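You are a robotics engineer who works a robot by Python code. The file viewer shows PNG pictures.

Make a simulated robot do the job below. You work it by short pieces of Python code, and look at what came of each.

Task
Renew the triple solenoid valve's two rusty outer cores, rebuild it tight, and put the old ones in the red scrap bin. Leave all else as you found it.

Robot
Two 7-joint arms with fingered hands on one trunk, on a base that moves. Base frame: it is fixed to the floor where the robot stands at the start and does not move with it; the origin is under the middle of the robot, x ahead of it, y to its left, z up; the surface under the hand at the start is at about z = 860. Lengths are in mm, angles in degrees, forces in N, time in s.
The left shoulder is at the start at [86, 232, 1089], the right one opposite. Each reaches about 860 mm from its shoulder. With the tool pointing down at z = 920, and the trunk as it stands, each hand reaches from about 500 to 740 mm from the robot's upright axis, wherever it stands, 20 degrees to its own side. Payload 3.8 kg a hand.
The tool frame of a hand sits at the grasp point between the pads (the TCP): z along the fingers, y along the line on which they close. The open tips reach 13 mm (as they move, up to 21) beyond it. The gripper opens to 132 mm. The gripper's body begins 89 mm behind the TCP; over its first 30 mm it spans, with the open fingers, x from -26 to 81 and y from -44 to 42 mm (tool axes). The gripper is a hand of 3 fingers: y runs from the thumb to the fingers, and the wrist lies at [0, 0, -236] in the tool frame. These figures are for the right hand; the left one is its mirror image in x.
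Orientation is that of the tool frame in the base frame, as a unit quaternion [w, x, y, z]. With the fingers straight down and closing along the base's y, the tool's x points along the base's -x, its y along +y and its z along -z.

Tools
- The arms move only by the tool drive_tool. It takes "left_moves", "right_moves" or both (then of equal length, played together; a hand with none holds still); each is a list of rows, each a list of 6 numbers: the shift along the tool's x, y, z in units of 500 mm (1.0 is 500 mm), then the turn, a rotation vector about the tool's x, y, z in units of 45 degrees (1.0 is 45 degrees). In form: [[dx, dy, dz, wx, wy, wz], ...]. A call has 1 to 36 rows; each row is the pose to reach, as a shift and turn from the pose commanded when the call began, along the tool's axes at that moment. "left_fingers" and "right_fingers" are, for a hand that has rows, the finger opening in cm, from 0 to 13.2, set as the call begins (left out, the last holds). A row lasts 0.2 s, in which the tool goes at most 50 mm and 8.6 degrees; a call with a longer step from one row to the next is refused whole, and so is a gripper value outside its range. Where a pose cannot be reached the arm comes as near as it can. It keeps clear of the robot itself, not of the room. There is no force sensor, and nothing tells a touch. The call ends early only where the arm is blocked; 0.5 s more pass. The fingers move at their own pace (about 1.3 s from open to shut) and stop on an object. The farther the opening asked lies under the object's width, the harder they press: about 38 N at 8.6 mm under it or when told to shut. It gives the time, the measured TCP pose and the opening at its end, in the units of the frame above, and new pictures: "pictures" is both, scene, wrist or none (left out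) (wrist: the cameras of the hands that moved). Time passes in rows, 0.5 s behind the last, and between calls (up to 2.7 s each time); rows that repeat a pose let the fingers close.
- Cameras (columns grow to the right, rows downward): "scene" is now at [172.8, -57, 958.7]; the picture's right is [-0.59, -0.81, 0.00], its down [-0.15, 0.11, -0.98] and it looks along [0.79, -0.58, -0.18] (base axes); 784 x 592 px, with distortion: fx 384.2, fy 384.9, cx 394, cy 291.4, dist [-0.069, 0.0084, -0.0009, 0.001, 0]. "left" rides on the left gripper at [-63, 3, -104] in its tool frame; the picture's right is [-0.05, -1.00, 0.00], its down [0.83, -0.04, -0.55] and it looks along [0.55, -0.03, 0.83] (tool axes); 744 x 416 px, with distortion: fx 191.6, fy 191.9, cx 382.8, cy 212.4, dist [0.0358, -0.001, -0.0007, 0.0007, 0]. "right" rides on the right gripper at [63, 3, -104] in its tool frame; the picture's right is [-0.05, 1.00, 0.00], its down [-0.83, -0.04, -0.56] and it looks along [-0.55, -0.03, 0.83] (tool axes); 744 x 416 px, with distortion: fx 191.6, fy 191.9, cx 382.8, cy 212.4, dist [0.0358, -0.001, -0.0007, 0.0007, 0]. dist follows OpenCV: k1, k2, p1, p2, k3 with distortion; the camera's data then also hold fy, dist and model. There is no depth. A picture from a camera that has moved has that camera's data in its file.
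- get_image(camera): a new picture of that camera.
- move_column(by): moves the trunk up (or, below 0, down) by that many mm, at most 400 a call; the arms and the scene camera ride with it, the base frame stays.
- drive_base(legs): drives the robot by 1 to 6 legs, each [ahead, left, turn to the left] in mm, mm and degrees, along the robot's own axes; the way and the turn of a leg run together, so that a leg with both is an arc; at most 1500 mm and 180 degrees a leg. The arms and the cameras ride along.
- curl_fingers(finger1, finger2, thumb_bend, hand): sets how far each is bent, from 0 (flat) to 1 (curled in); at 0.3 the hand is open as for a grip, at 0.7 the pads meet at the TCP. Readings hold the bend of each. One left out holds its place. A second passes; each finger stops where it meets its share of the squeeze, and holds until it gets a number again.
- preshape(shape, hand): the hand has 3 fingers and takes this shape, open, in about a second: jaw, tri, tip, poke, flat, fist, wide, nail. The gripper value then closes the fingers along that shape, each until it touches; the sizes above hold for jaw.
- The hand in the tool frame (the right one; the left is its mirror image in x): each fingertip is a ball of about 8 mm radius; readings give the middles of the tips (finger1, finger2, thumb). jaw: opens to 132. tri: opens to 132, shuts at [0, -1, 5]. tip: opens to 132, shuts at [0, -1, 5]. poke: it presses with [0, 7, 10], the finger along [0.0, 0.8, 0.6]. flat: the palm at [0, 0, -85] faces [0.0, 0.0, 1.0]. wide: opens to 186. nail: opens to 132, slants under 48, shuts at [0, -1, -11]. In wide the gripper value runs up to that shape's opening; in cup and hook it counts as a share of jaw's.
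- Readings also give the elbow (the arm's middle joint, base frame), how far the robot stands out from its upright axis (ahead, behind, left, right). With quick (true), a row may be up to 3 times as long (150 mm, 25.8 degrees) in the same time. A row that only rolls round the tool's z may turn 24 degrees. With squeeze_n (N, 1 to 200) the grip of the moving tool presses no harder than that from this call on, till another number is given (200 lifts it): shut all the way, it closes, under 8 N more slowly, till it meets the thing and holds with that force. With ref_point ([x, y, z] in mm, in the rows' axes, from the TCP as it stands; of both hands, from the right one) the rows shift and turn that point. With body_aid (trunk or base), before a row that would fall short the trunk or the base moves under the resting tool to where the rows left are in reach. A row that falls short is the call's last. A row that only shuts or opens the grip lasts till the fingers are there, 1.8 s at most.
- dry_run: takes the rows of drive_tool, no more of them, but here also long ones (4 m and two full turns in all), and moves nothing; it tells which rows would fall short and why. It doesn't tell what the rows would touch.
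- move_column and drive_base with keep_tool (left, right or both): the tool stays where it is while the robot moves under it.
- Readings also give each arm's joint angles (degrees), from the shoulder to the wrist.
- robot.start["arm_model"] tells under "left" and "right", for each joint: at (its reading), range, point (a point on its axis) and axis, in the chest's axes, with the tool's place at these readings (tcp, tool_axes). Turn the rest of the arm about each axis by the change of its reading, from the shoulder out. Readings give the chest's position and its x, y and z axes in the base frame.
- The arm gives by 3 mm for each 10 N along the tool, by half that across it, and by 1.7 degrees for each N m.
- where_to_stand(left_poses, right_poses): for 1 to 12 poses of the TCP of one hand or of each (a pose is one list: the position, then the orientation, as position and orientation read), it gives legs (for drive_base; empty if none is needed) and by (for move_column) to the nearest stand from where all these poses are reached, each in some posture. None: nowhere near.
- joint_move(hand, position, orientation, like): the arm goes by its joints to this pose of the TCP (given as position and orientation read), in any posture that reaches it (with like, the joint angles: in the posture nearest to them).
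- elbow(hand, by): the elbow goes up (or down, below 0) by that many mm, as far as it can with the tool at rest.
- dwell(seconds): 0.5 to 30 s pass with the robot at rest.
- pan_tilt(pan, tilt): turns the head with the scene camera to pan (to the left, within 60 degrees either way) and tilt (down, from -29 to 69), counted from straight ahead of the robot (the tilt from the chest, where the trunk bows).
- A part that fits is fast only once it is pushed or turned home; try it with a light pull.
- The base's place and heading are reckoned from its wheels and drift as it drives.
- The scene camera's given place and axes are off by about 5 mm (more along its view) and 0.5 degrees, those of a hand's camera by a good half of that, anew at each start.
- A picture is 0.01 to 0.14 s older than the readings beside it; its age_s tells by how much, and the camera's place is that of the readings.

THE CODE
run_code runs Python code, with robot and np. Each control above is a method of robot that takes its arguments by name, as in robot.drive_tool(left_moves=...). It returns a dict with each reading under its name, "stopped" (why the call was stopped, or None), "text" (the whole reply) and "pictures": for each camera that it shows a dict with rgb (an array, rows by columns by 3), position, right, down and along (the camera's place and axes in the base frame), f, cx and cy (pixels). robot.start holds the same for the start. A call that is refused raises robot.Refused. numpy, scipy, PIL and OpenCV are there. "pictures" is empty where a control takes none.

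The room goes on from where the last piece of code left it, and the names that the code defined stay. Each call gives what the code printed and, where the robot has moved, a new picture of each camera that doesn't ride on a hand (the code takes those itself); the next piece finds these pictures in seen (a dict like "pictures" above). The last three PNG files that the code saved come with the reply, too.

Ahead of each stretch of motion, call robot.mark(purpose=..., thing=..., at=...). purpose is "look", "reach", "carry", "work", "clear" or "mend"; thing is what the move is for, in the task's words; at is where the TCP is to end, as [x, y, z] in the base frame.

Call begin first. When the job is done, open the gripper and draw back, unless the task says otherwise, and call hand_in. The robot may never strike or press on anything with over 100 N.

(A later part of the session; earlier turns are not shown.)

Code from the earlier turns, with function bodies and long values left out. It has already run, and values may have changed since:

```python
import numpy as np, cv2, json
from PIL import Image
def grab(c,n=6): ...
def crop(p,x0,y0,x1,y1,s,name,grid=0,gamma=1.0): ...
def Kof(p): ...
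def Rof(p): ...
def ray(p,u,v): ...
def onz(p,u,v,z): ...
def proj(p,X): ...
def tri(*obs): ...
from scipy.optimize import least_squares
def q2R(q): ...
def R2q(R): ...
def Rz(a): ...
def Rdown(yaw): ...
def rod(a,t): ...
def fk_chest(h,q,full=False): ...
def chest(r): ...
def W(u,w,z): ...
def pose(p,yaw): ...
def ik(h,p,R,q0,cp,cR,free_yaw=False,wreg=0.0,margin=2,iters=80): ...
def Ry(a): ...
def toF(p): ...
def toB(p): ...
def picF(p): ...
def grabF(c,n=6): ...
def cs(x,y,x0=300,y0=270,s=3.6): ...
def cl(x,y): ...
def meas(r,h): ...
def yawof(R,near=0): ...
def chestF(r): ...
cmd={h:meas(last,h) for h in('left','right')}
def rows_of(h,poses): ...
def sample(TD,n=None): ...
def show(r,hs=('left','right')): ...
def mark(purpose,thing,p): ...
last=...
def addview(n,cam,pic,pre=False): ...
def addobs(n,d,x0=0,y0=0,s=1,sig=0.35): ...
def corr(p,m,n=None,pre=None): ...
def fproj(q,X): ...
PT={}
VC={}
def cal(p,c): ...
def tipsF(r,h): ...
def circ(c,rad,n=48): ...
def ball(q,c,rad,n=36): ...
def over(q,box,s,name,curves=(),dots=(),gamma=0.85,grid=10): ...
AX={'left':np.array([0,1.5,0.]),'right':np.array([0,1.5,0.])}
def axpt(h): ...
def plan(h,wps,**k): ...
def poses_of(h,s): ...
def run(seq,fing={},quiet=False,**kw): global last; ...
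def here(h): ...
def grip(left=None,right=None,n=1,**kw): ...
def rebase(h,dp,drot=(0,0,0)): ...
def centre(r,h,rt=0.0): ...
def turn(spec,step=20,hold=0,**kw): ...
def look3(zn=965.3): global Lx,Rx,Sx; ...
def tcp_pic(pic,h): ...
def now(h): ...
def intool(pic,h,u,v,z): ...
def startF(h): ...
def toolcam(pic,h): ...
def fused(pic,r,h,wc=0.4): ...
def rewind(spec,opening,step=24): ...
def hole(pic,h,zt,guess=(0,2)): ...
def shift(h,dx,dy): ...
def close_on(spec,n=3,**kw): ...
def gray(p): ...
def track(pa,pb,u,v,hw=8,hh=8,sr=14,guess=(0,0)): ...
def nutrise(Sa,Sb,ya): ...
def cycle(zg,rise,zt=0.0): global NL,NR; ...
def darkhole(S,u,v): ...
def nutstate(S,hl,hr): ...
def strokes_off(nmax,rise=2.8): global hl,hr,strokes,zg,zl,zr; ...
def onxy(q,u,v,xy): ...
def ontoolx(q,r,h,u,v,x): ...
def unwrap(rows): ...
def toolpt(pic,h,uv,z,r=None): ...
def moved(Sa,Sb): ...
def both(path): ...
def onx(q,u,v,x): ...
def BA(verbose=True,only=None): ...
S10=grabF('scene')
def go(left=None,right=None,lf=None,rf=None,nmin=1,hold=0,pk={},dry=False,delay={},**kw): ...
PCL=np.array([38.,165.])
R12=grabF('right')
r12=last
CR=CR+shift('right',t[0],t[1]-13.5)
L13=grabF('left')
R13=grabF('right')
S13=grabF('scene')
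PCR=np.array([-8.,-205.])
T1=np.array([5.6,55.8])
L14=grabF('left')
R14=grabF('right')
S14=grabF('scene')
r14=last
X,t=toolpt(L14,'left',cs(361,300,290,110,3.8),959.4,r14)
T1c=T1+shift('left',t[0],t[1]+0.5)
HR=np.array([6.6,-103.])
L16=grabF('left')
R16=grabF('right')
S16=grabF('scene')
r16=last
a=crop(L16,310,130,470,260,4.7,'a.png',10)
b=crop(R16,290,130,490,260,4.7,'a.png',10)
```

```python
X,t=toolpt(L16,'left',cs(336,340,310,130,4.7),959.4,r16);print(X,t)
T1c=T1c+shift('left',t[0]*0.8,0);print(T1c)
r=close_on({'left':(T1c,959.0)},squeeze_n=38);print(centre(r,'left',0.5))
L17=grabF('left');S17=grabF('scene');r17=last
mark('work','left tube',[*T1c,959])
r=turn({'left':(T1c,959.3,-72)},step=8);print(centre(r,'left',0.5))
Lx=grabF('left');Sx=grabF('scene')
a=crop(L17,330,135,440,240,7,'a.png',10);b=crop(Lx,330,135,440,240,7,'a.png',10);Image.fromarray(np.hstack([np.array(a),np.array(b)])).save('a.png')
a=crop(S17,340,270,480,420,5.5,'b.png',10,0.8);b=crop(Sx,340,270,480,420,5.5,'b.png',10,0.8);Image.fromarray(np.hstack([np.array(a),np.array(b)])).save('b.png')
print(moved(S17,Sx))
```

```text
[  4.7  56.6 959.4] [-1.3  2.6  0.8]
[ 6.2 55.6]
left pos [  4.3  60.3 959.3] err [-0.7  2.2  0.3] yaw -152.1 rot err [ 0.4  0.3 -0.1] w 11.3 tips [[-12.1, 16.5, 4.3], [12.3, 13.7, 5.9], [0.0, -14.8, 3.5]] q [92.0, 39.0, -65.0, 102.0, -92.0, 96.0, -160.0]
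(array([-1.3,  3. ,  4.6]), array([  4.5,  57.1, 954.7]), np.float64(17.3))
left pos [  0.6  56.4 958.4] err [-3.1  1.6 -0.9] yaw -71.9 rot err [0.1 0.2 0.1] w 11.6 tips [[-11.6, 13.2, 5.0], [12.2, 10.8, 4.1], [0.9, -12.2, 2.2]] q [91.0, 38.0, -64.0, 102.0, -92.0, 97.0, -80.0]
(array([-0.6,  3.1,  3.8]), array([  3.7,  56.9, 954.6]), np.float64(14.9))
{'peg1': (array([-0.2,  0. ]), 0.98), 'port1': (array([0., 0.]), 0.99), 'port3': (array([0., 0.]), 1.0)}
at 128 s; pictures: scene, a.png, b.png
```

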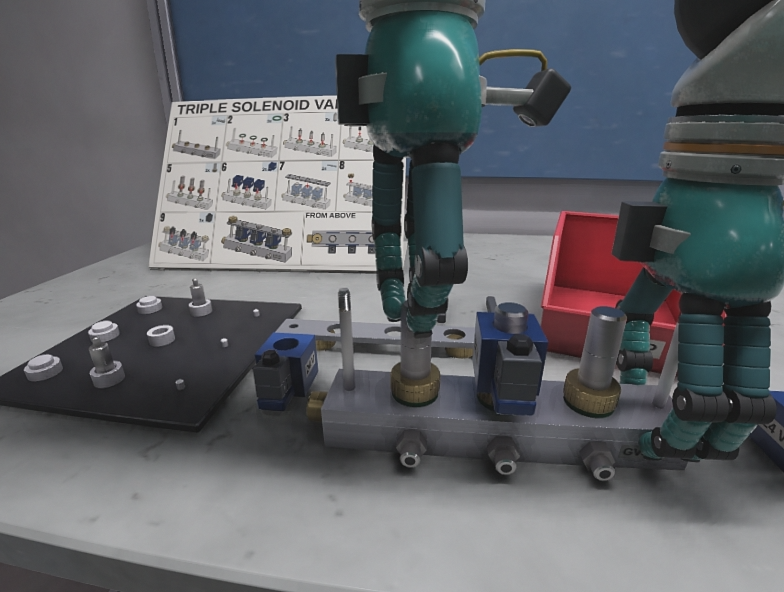

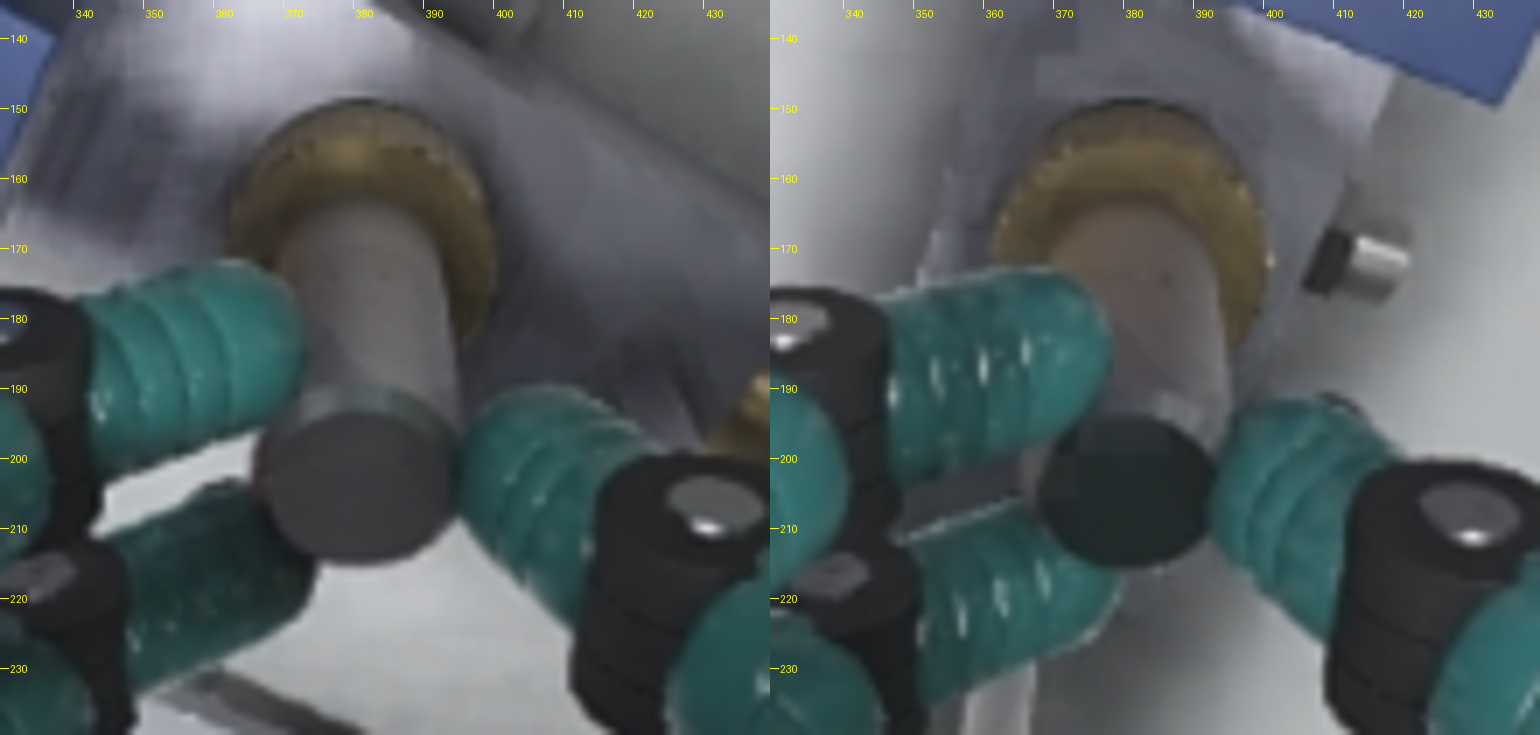

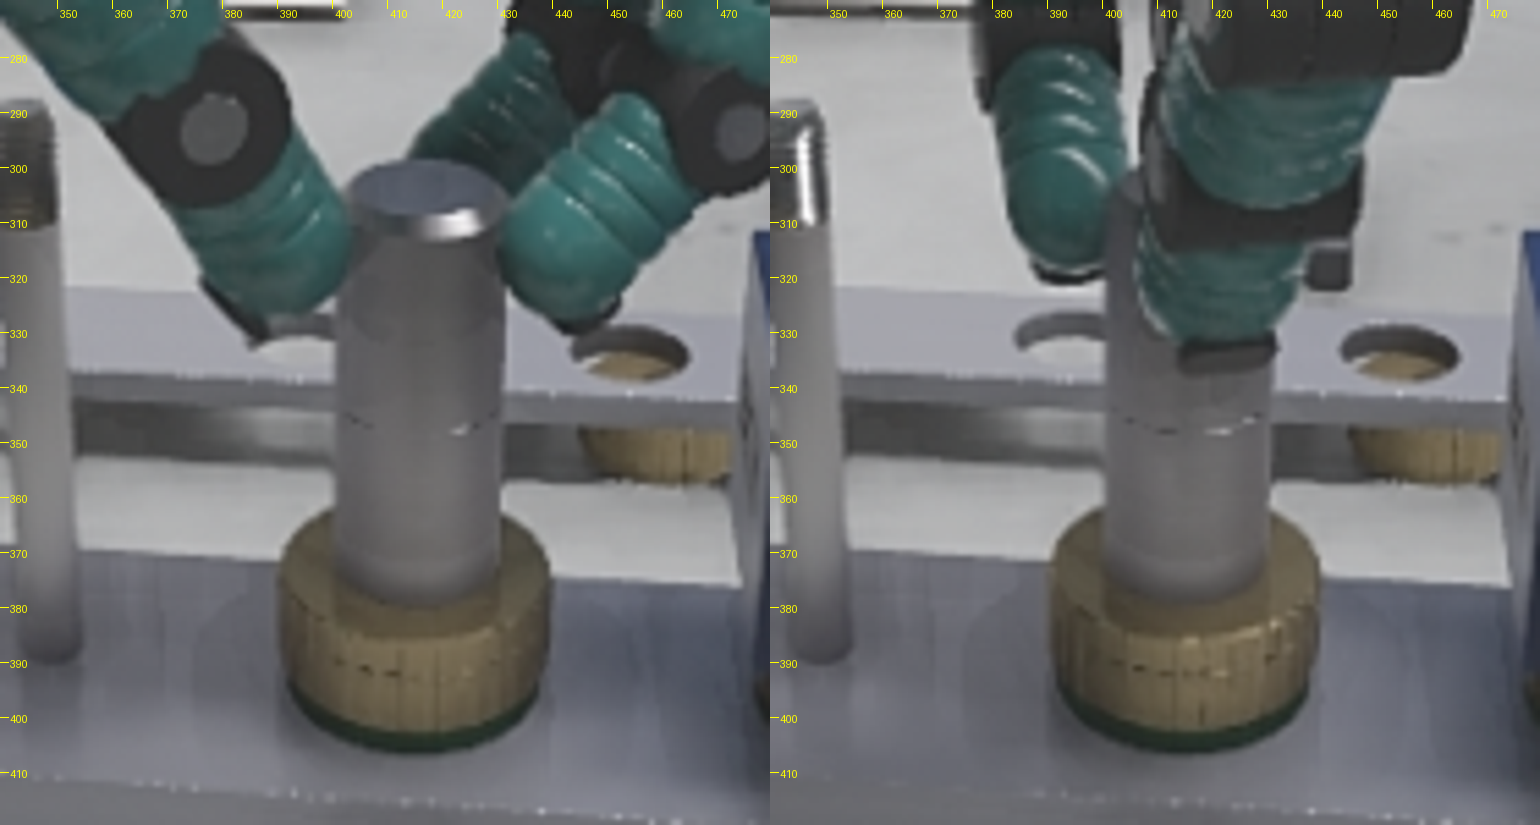

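```python
T1c=np.array([5.7,55.8])
r=turn({'left':(T1c,961.0,176)},step=18,quick=True);print(centre(r,'left',0.5))
Lx=grabF('left');Sx=grabF('scene')
def tuberise(Sa,Sb,which='L',up=0):
    if which=='L': d,c=track(Sa,Sb,415,372-up,28,12);e,c2=track(Sa,Sb,411,459,12,12)
    else: d,c=track(Sa,Sb,592,384-up,30,12);e,c2=track(Sa,Sb,603,473,12,12)
    return round(float(-(d[1]-e[1])*0.81),2),d,c,e
print(tuberise(S17,Sx))
a=crop(S17,340,270,480,420,5.5,'b.png',10,0.8);b=crop(Sx,340,270,480,420,5.5,'b.png',10,0.8);Image.fromarray(np.hstack([np.array(a),np.array(b)])).save('b.png')
```

```text
left pos [  5.8  59.3 958.7] err [-0.1  0.8 -2.3] yaw 176.3 rot err [0.3 0.4 0.3] w 11.3 tips [[-11.6, 13.2, 5.0], [12.2, 10.8, 4.1], [0.9, -12.2, 2.2]] q [88.0, 37.0, -60.0, 101.0, -95.0, 101.0, 167.0]
(array([-0.6,  3.1,  3.8]), array([  4.9,  56.2, 954.9]), np.float64(14.9))
(1.13, array([-0.2, -1. ]), 0.96, array([-0.4,  0.4]))
at 132 s; pictures: scene, b.png
```

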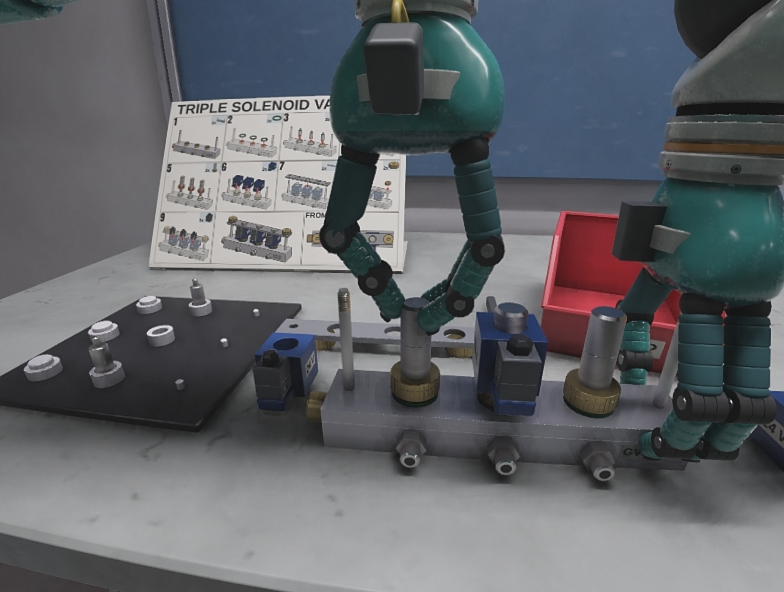

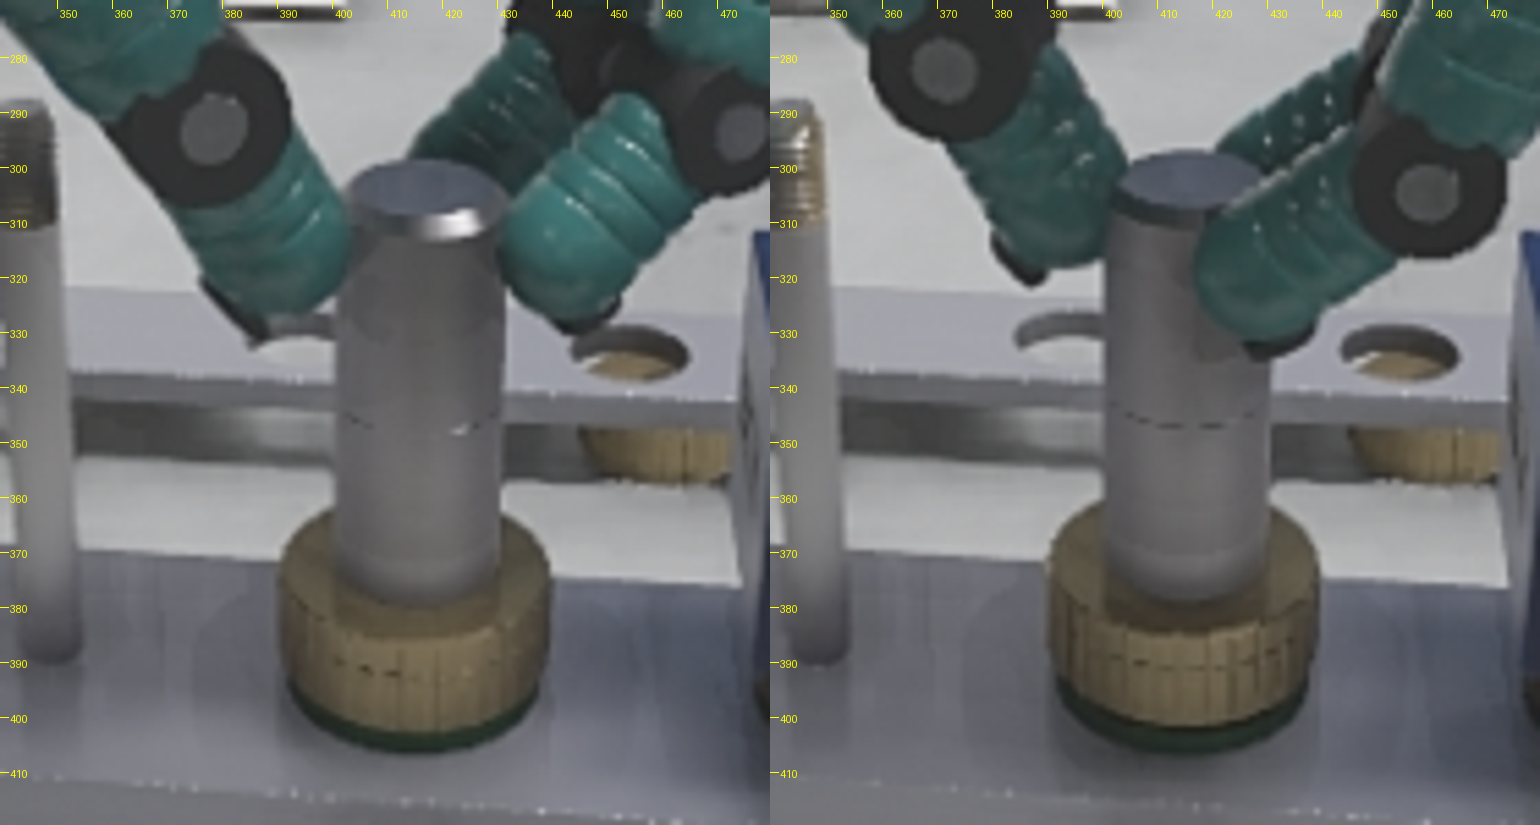

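```python
def rewind_lift(h,xy,z,yaw,opening=24,lift=8,step=24):
    a=here(h);b=np.r_[xy,z,yaw];n=int(np.ceil(abs(yaw-a[3])/step))+2
    w=np.ones(n);w[0]=w[-1]=0.3;w[1]=w[-2]=0.7;t=np.cumsum(w)/w.sum();s=a+np.outer(t,b-a)
    up=np.minimum(1,np.minimum(np.arange(1,n+1)/2.,np.arange(n-1,-1,-1)/2.5));s[:,2]+=lift*up
    return run({h:np.vstack([a,s])},{h:opening},quick=True,quiet=True)
def tubecycle(h,xy,zg,y0,y1,rise,sq=22):
    rewind_lift(h,xy,zg,y0)
    r=close_on({h:(xy,zg)},n=2,squeeze_n=sq,quiet=True);c0=centre(r,h,0.5)
    r=turn({h:(xy,zg+rise,y1)},step=22,quick=True);print(c0,centre(r,h,0.5))
tz=1.1;Sa=Sx;nT1=1
for i in range(3):
    tubecycle('left',T1c,958.9+tz,-152,176,3.2);nT1+=1
    Sx=grabF('scene',4);tr=tuberise(Sa,Sx,'L',tz/0.81);print('stroke',nT1,tr);Sa=Sx;tz+=tr[0]
    if tr[0]>1.8 or tr[0]<0.5: break
crop(Sx,340,270,480,420,5.5,'b.png',10,0.8)
```

```text
left pos [  2.9  59.5 959.8] err [-3.   1.  -3.4] yaw 176.1 rot err [0.1 0.4 0.1] w 10.1 tips [[-11.1, 13.3, 5.2], [13.2, 11.2, 5.1], [0.1, -13.0, 4.1]] q [89.0, 38.0, -62.0, 102.0, -94.0, 99.0, 168.0]
(array([0.2, 2.9, 4.8]), array([  5.6,  56.7, 953.2]), np.float64(15.4)) (array([0.2, 2.9, 4.8]), array([  2.9,  56.6, 955. ]), np.float64(15.4))
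stroke 2 (1.62, array([-0.2,  0.2]), 0.98, array([0.2, 2.2]))
left pos [  4.5  59.2 962. ] err [-1.4  0.7 -2.8] yaw 175.9 rot err [ 0.  -0.1 -0.1] w 8.3 tips [[-11.7, 13.3, 5.2], [11.7, 12.4, 5.0], [0.4, -12.7, 3.8]] q [90.0, 38.0, -63.0, 102.0, -93.0, 98.0, 167.0]
(array([-0.5,  3.1,  4.9]), array([  4.9,  57. , 955.6]), np.float64(15.4)) (array([-0.4,  3.1,  4.7]), array([  3.9,  56.2, 957.3]), np.float64(15.3))
stroke 3 (-0.0, array([-0.2, -0.8]), 0.96, array([-0.4, -0.8]))
at 152 s; pictures: scene, b.png
```

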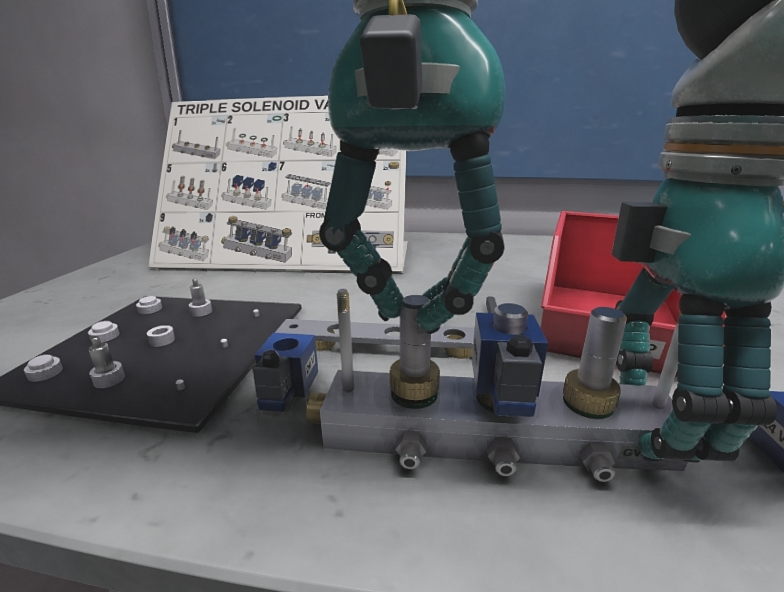

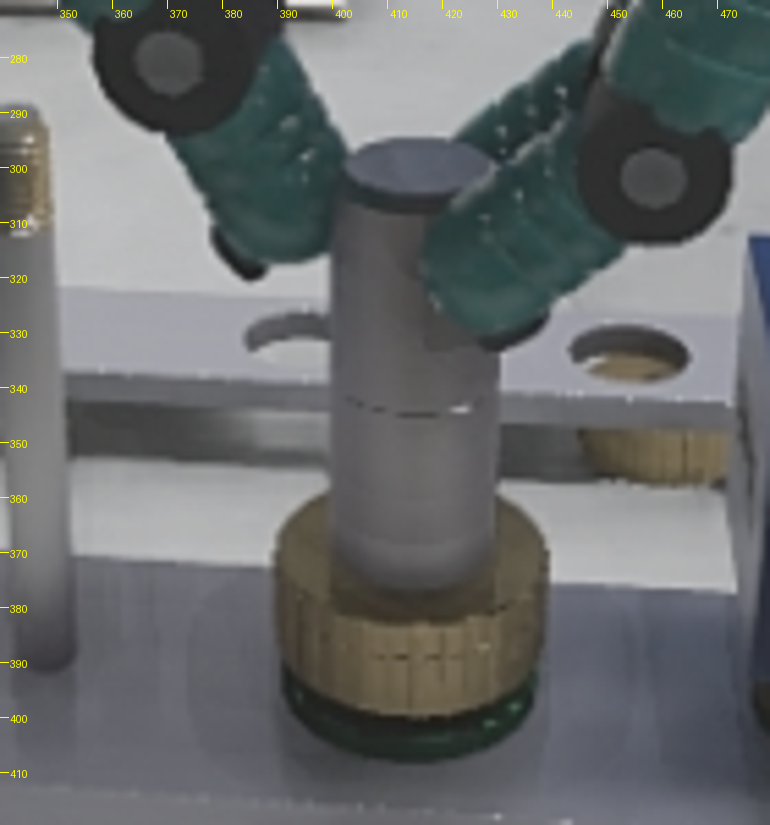

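```python
def topy(S,u,v0,hw=5):
    """row of the upper edge of a dark thing against the bright bench"""
    g=gray(S)[int(v0)-12:int(v0)+8,int(u)-hw:int(u)+hw+1].mean(1);d=-np.diff(g);i=int(np.argmax(d[1:-1]))+1
    w=np.clip(d[i-1:i+2],0,None);return int(v0)-12+0.5+float((w*np.arange(i-1,i+2)).sum()/w.sum())
def tubez(S,u,v0,su,sv): return (topy(S,su,sv,1)-topy(S,u,v0,3))*0.63
z0=tubez(S17,415,298,344,288);tz=tubez(Sx,415,295,343,289)-z0;print(z0,tz)
for i in range(3):
    tubecycle('left',T1c,958.9+tz,-152,176,3.4);nT1+=1
    Sx=grabF('scene',4);z=tubez(Sx,415,297-tz/0.63,343,289)-z0;print('stroke',nT1,z,z-tz);d=z-tz;tz=z
    if d>1.8 or d<0.4: break
crop(Sx,330,270,480,420,5.5,'b.png',10,0.8)
```

```text
-3.8205852239320413 -0.15127882896022493
left pos [  5.   60.6 959.4] err [-0.9  2.1 -2.7] yaw 175.9 rot err [ 0.5  0.1 -0.1] w 8.7 tips [[-11.2, 12.3, 4.9], [12.4, 13.0, 5.1], [-0.1, -11.7, 4.2]] q [89.0, 37.0, -61.0, 102.0, -95.0, 100.0, 167.0]
(array([0.3, 3.9, 4.8]), array([  5. ,  56. , 953.3]), np.float64(15.1)) (array([0.9, 3.6, 4.7]), array([  5.6,  56.9, 954.6]), np.float64(14.9))
stroke 4 1.0457318060498273 1.1970106350100522
left pos [  4.9  58.7 961.2] err [-1.   0.2 -2.1] yaw 175.9 rot err [ 0.3  0.2 -0.1] w 11.1 tips [[-11.9, 12.0, 4.0], [11.9, 13.9, 5.1], [0.3, -11.4, 3.1]] q [90.0, 38.0, -62.0, 102.0, -93.0, 98.0, 167.0]
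(array([0.4, 4.2, 4.1]), array([  5.1,  56.6, 954.3]), np.float64(15.1)) (array([0.7, 4. , 4.1]), array([  5.3,  54.6, 957.1]), np.float64(14.9))
stroke 5 3.7938995285478434 2.748167722498016
at 171 s; pictures: scene, b.png
```

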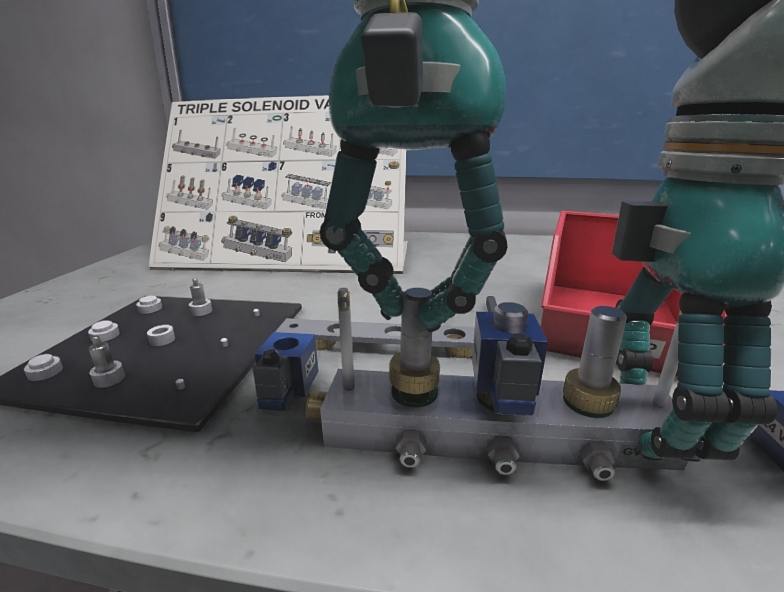

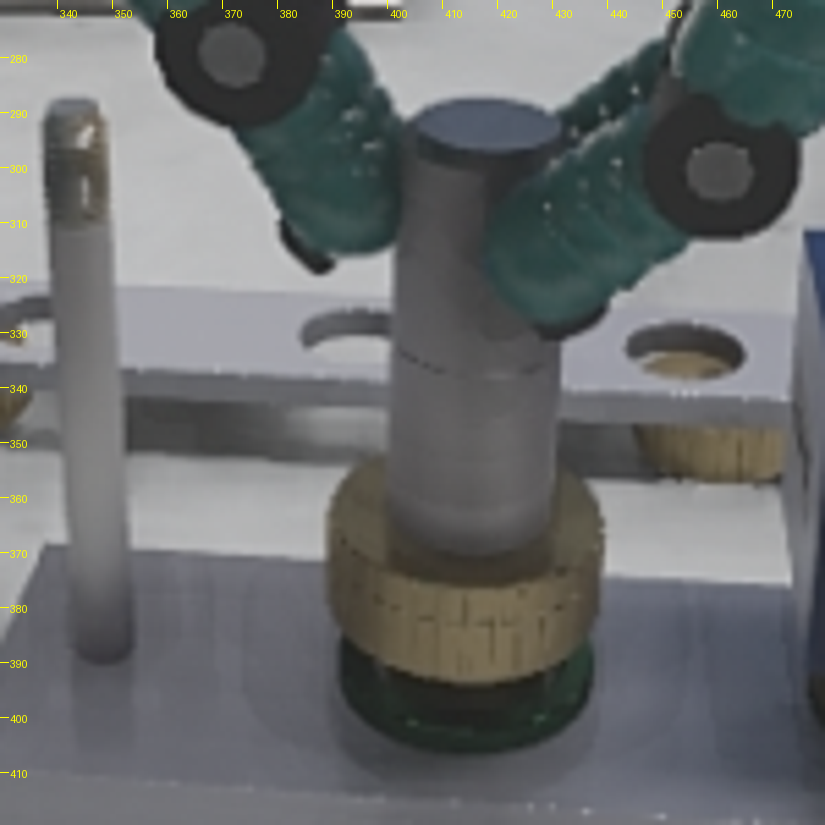

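```python
Sa=Sx;zc=cmd['left'][0][2]
mark('carry','left tube',[*T1c,zc+18])
r=go(left=[(T1c[0],T1c[1]+0.3,zc+18,176,4)])
Sx=grabF('scene');Lx=grabF('left');print(moved(Sa,Sx))
crop(Sx,350,250,480,420,6,'b.png',10,0.7);crop(Lx,330,130,440,240,7,'a.png',10)
```

```text
left pos [  5.3  59.2 982.1] err [-0.6  0.4  0.8] yaw 175.9 rot err [ 0.3  0.2 -0.1] w 11.1 tips [[-11.9, 12.0, 4.0], [11.9, 13.9, 5.1], [0.3, -11.4, 3.1]] q [92.0, 38.0, -61.0, 101.0, -91.0, 100.0, 168.0]
{'peg1': (array([0. , 0.2]), 0.99), 'port1': (array([0., 0.]), 1.0), 'port3': (array([0., 0.]), 1.0)}
at 173 s; pictures: scene, b.png, a.png
```

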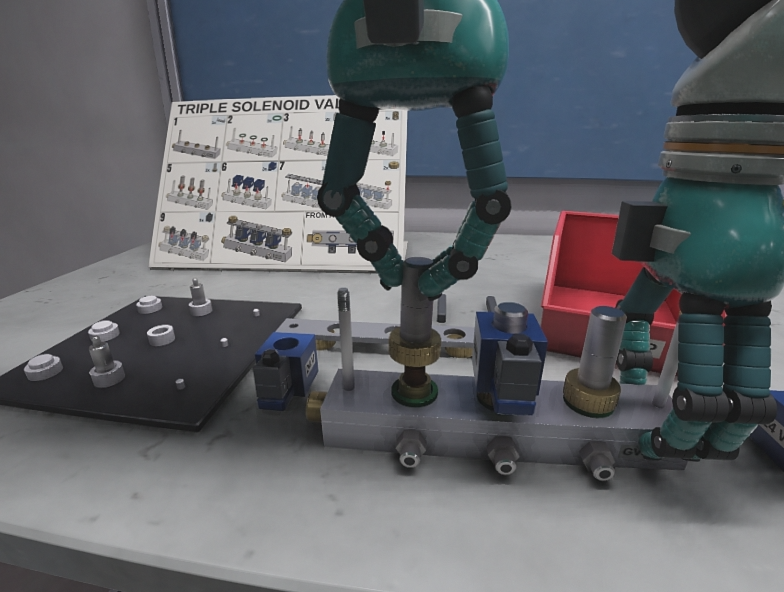

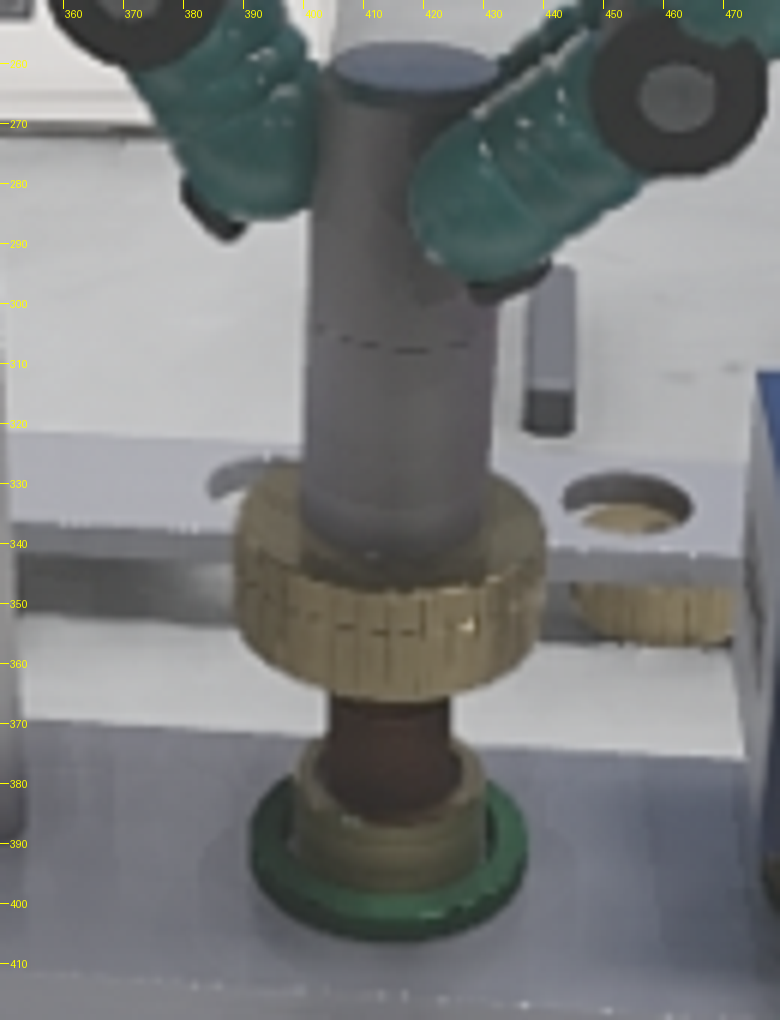

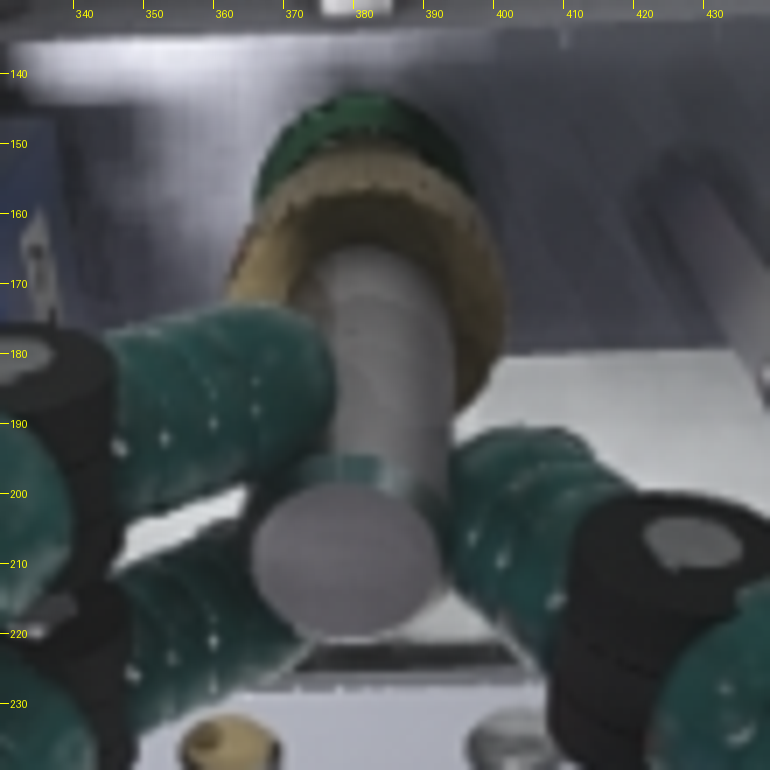

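```python
PTL=np.array([-42.,172.])
mark('carry','left tube',[*PTL,920])
r=go(left=[(T1c[0],T1c[1]+0.3,1022,176,7),(T1c[0],T1c[1]+0.3,1042,172,15),(*PTL,1036,100,26),(*PTL,932,100,26),(*PTL,920.2,100,4)],pk=dict(acc=8,blend=20))
S18=grabF('scene');L18=grabF('left');r18=last
crop(S18,380,300,450,415,9,'b.png',10,0.7);crop(L18,310,130,460,250,6,'a.png',10);crop(S18,130,270,330,480,4.5,'c.png',10,0.7)
```

```text
left pos [-40.1 172.6 920.5] err [-0.7  0.1  0.3] yaw 100.2 rot err [0.1 0.2 0.2] w 11.1 tips [[-11.9, 12.0, 4.0], [11.9, 13.9, 5.1], [0.3, -11.4, 3.1]] q [79.0, 58.0, -63.0, 122.0, -95.0, 92.0, 90.0]
at 178 s; pictures: scene, b.png, a.png, c.png
```

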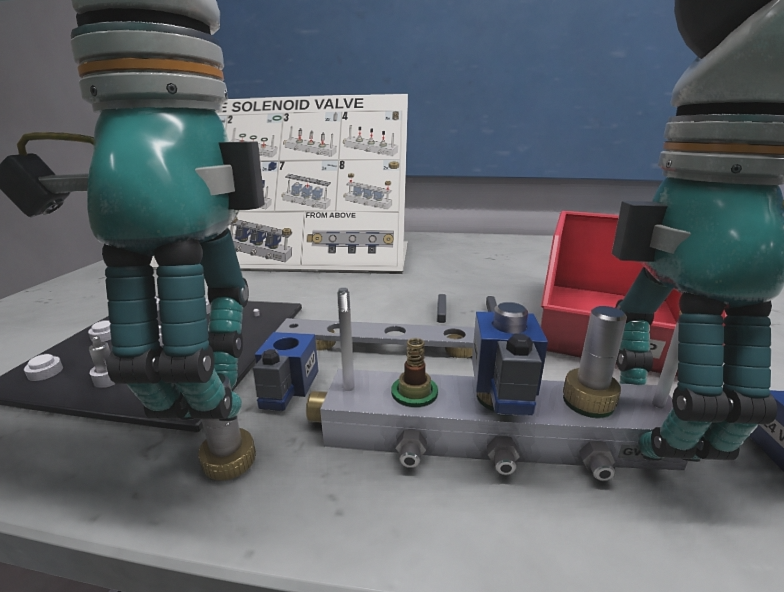

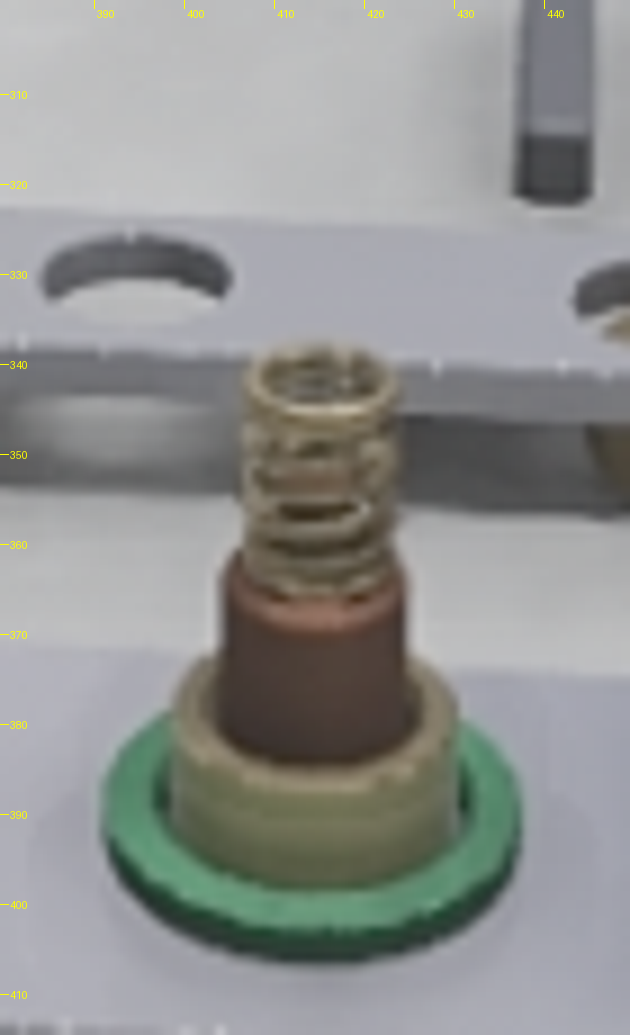

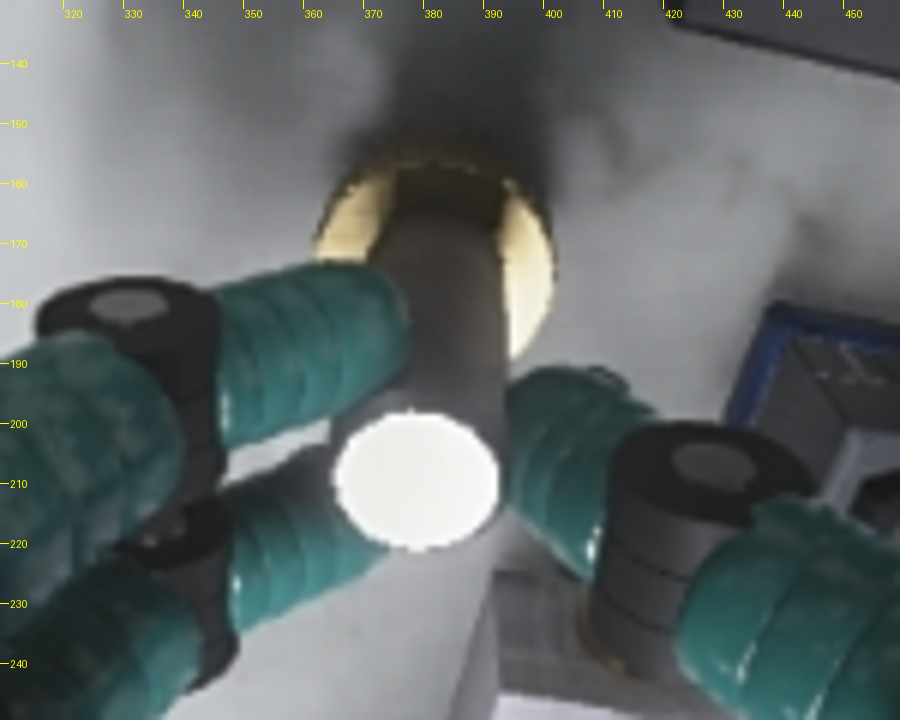

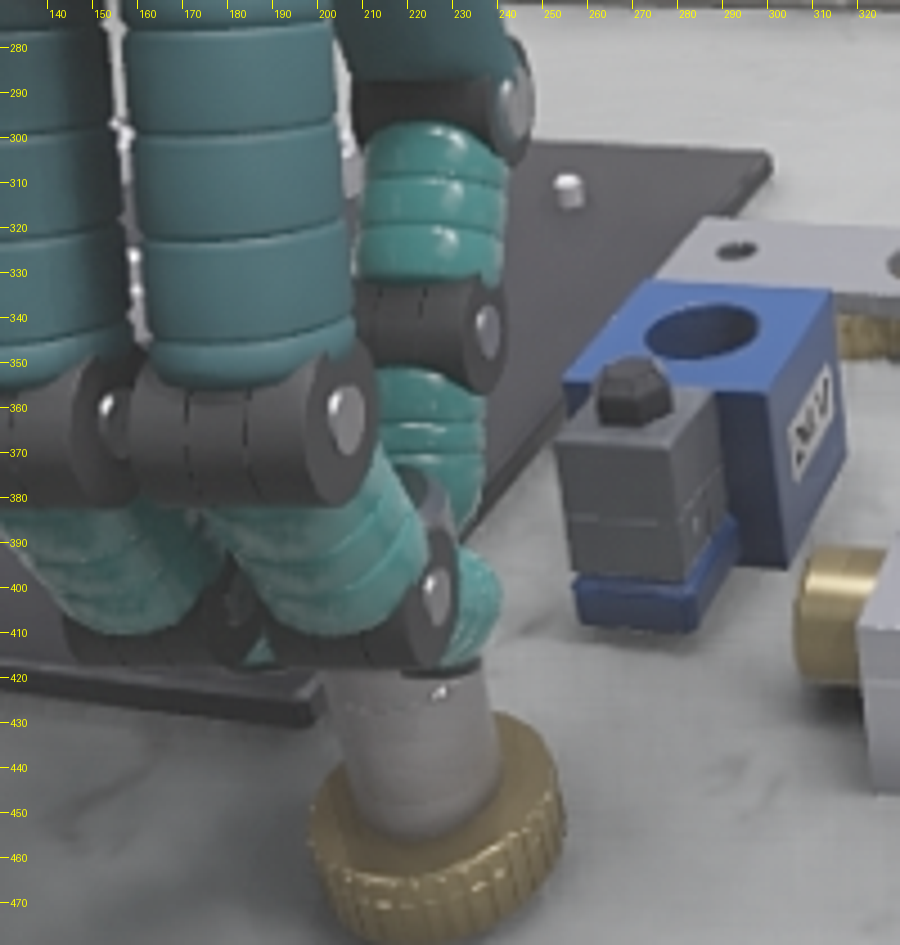

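```python
def scal(S):
    """scene picture with its turn fixed on static things of the reference view S10"""
    q0=VC['S10'];q=cal(S,'scene')
    ob=[]
    for X,hw in ((PT['peg3'],7),(PT['peg1'],7),(PT['core3'],8),(PT['sock2'],12),(PT['boss1'],14),(np.array([238,42,868.]),8),(np.array([338,98,862.]),10),(np.array([309.5,-110.2,967]),10),(np.array([263.5,-247.8,968.1]),10),(np.array([122.2,-52.4,909]),8)):
        uv=fproj(q0,X)[0];d,c=track(S10,S,*uv,hw,hw,5)
        if c>0.9 and np.abs(d).max()<4.5: ob.append((X,uv+d))
    if len(ob)<3: return q
    Xs=np.array([o[0] for o in ob]);uv=np.array([o[1] for o in ob])
    s=least_squares(lambda n:np.r_[((fproj(corr(q0,np.zeros(6),n),Xs)-uv)/0.25).ravel(),n/[0.8,0.5,0.8,.3,.3,.3]],np.zeros(6),loss='soft_l1')
    o=corr(q0,np.zeros(6),s.x);o['rgb']=S['rgb'];o['n']=len(ob);return o
q=scal(S18);print(q['n'],q['position'],VC['S10']['position'])
T1=np.array([5.0,56.6])
for nm,uv in dict(springtop=(321,384),springbot=(321,566),coretop=(315,580),bosstop=(315,718),oringtop=(311,818)).items():
    print(nm,onxy(q,*cs(*uv,380,300,9),T1))
cv=[circ([*T1,z],r_) for z,r_ in ((932.5,5.4),(917,5.4),(916,6.7),(902.5,10.2),(896,15))]
over(q,(380,320,450,415),10,'b.png',cv,gamma=0.7)
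qq=VC['s1'];c1=PT['core1']
cv=[circ([c1[0],c1[1],z],r_) for z,r_ in ((c1[2],2.8),(c1[2]-9,6.7),(881.5,11),(868,11))]+[circ([*PT['peg1'][:2],z],2.8) for z in (PT['peg1'][2],868)]
over(qq,(80,325,200,400),12,'a.png',cv,gamma=0.7)
```

```text
5 [-213.1   41.2 1055.1] [-213.2   40.9 1056.7]
springtop [  5.   56.5 931.9]
springbot [  5.   56.3 916.6]
coretop [  5.   56.7 915.4]
bosstop [  5.   56.5 903.3]
oringtop [  5.   56.7 894.1]
b.png origin 380 320 scale 10
a.png origin 80 325 scale 12
at 178 s; pictures: b.png, a.png
```

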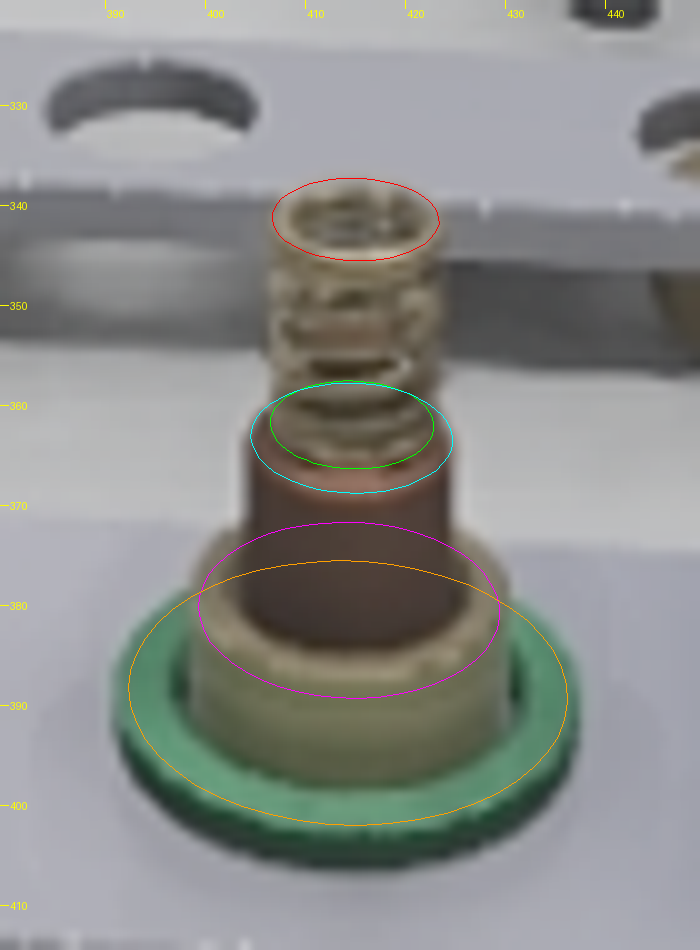

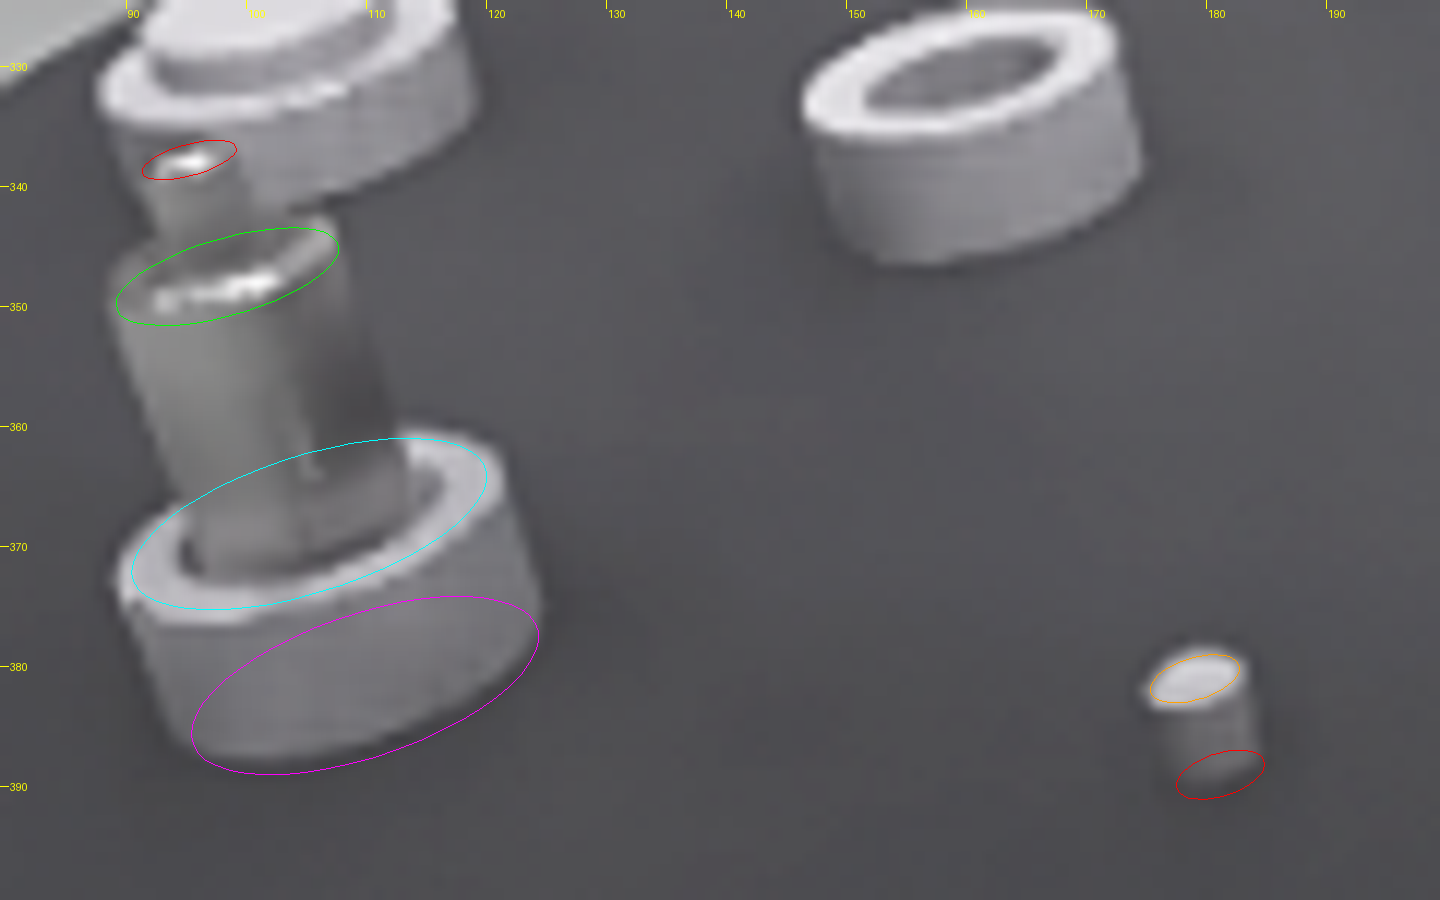

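```python
mark('clear','left tube',[*PTL,920])
r=grip(left=28)
L19=grabF('left');r19=last;S19=grabF('scene')
crop(L19,310,130,460,250,6,'a.png',10)
mark('reach','left spring',[*T1,990])
r=go(left=[(*PTL,975,100,20),(-25,125,1003,95),(*T1,1000,90),(*T1,985,90,15)],pk=dict(acc=12))
r=robot.preshape(shape='tip',hand='left');last=r;show(r,['left']);print(r['left_bend'],r['left_shape'])
L20=grabF('left');r20=last
crop(L20,230,110,540,290,5,'b.png',10)
```

```text
left pos [-39.8 172.6 920.3] err [-0.4  0.1  0.1] yaw 100.2 rot err [0.1 0.2 0.2] w 28.4 tips [[-12.5, 23.3, 4.4], [12.0, 22.0, 5.4], [-0.4, -22.3, 4.0]] q [79.0, 58.0, -63.0, 122.0, -95.0, 92.0, 90.0]
left pos [  6.7  55.7 984.9] err [-1.  -0.9 -0.1] yaw 89.9 rot err [ 0.1  0.1 -0.1] w 28.0 tips [[-12.1, 21.9, 5.7], [12.0, 22.0, 5.4], [-0.4, -22.3, 4.0]] q [94.0, 39.0, -64.0, 101.0, -89.0, 98.0, 81.0]
left pos [  6.7  55.8 985. ] err [-1.  -0.8 -0. ] yaw 89.9 rot err [ 0.1  0.1 -0.1] w 131.1 tips [[-12.3, 73.8, 6.6], [11.6, 72.8, 6.5], [0.1, -75.4, 4.2]] q [94.0, 39.0, -64.0, 101.0, -89.0, 98.0, 81.0]
[0.31, 0.31, 0.32] tip
at 182 s; pictures: scene, a.png, b.png
```

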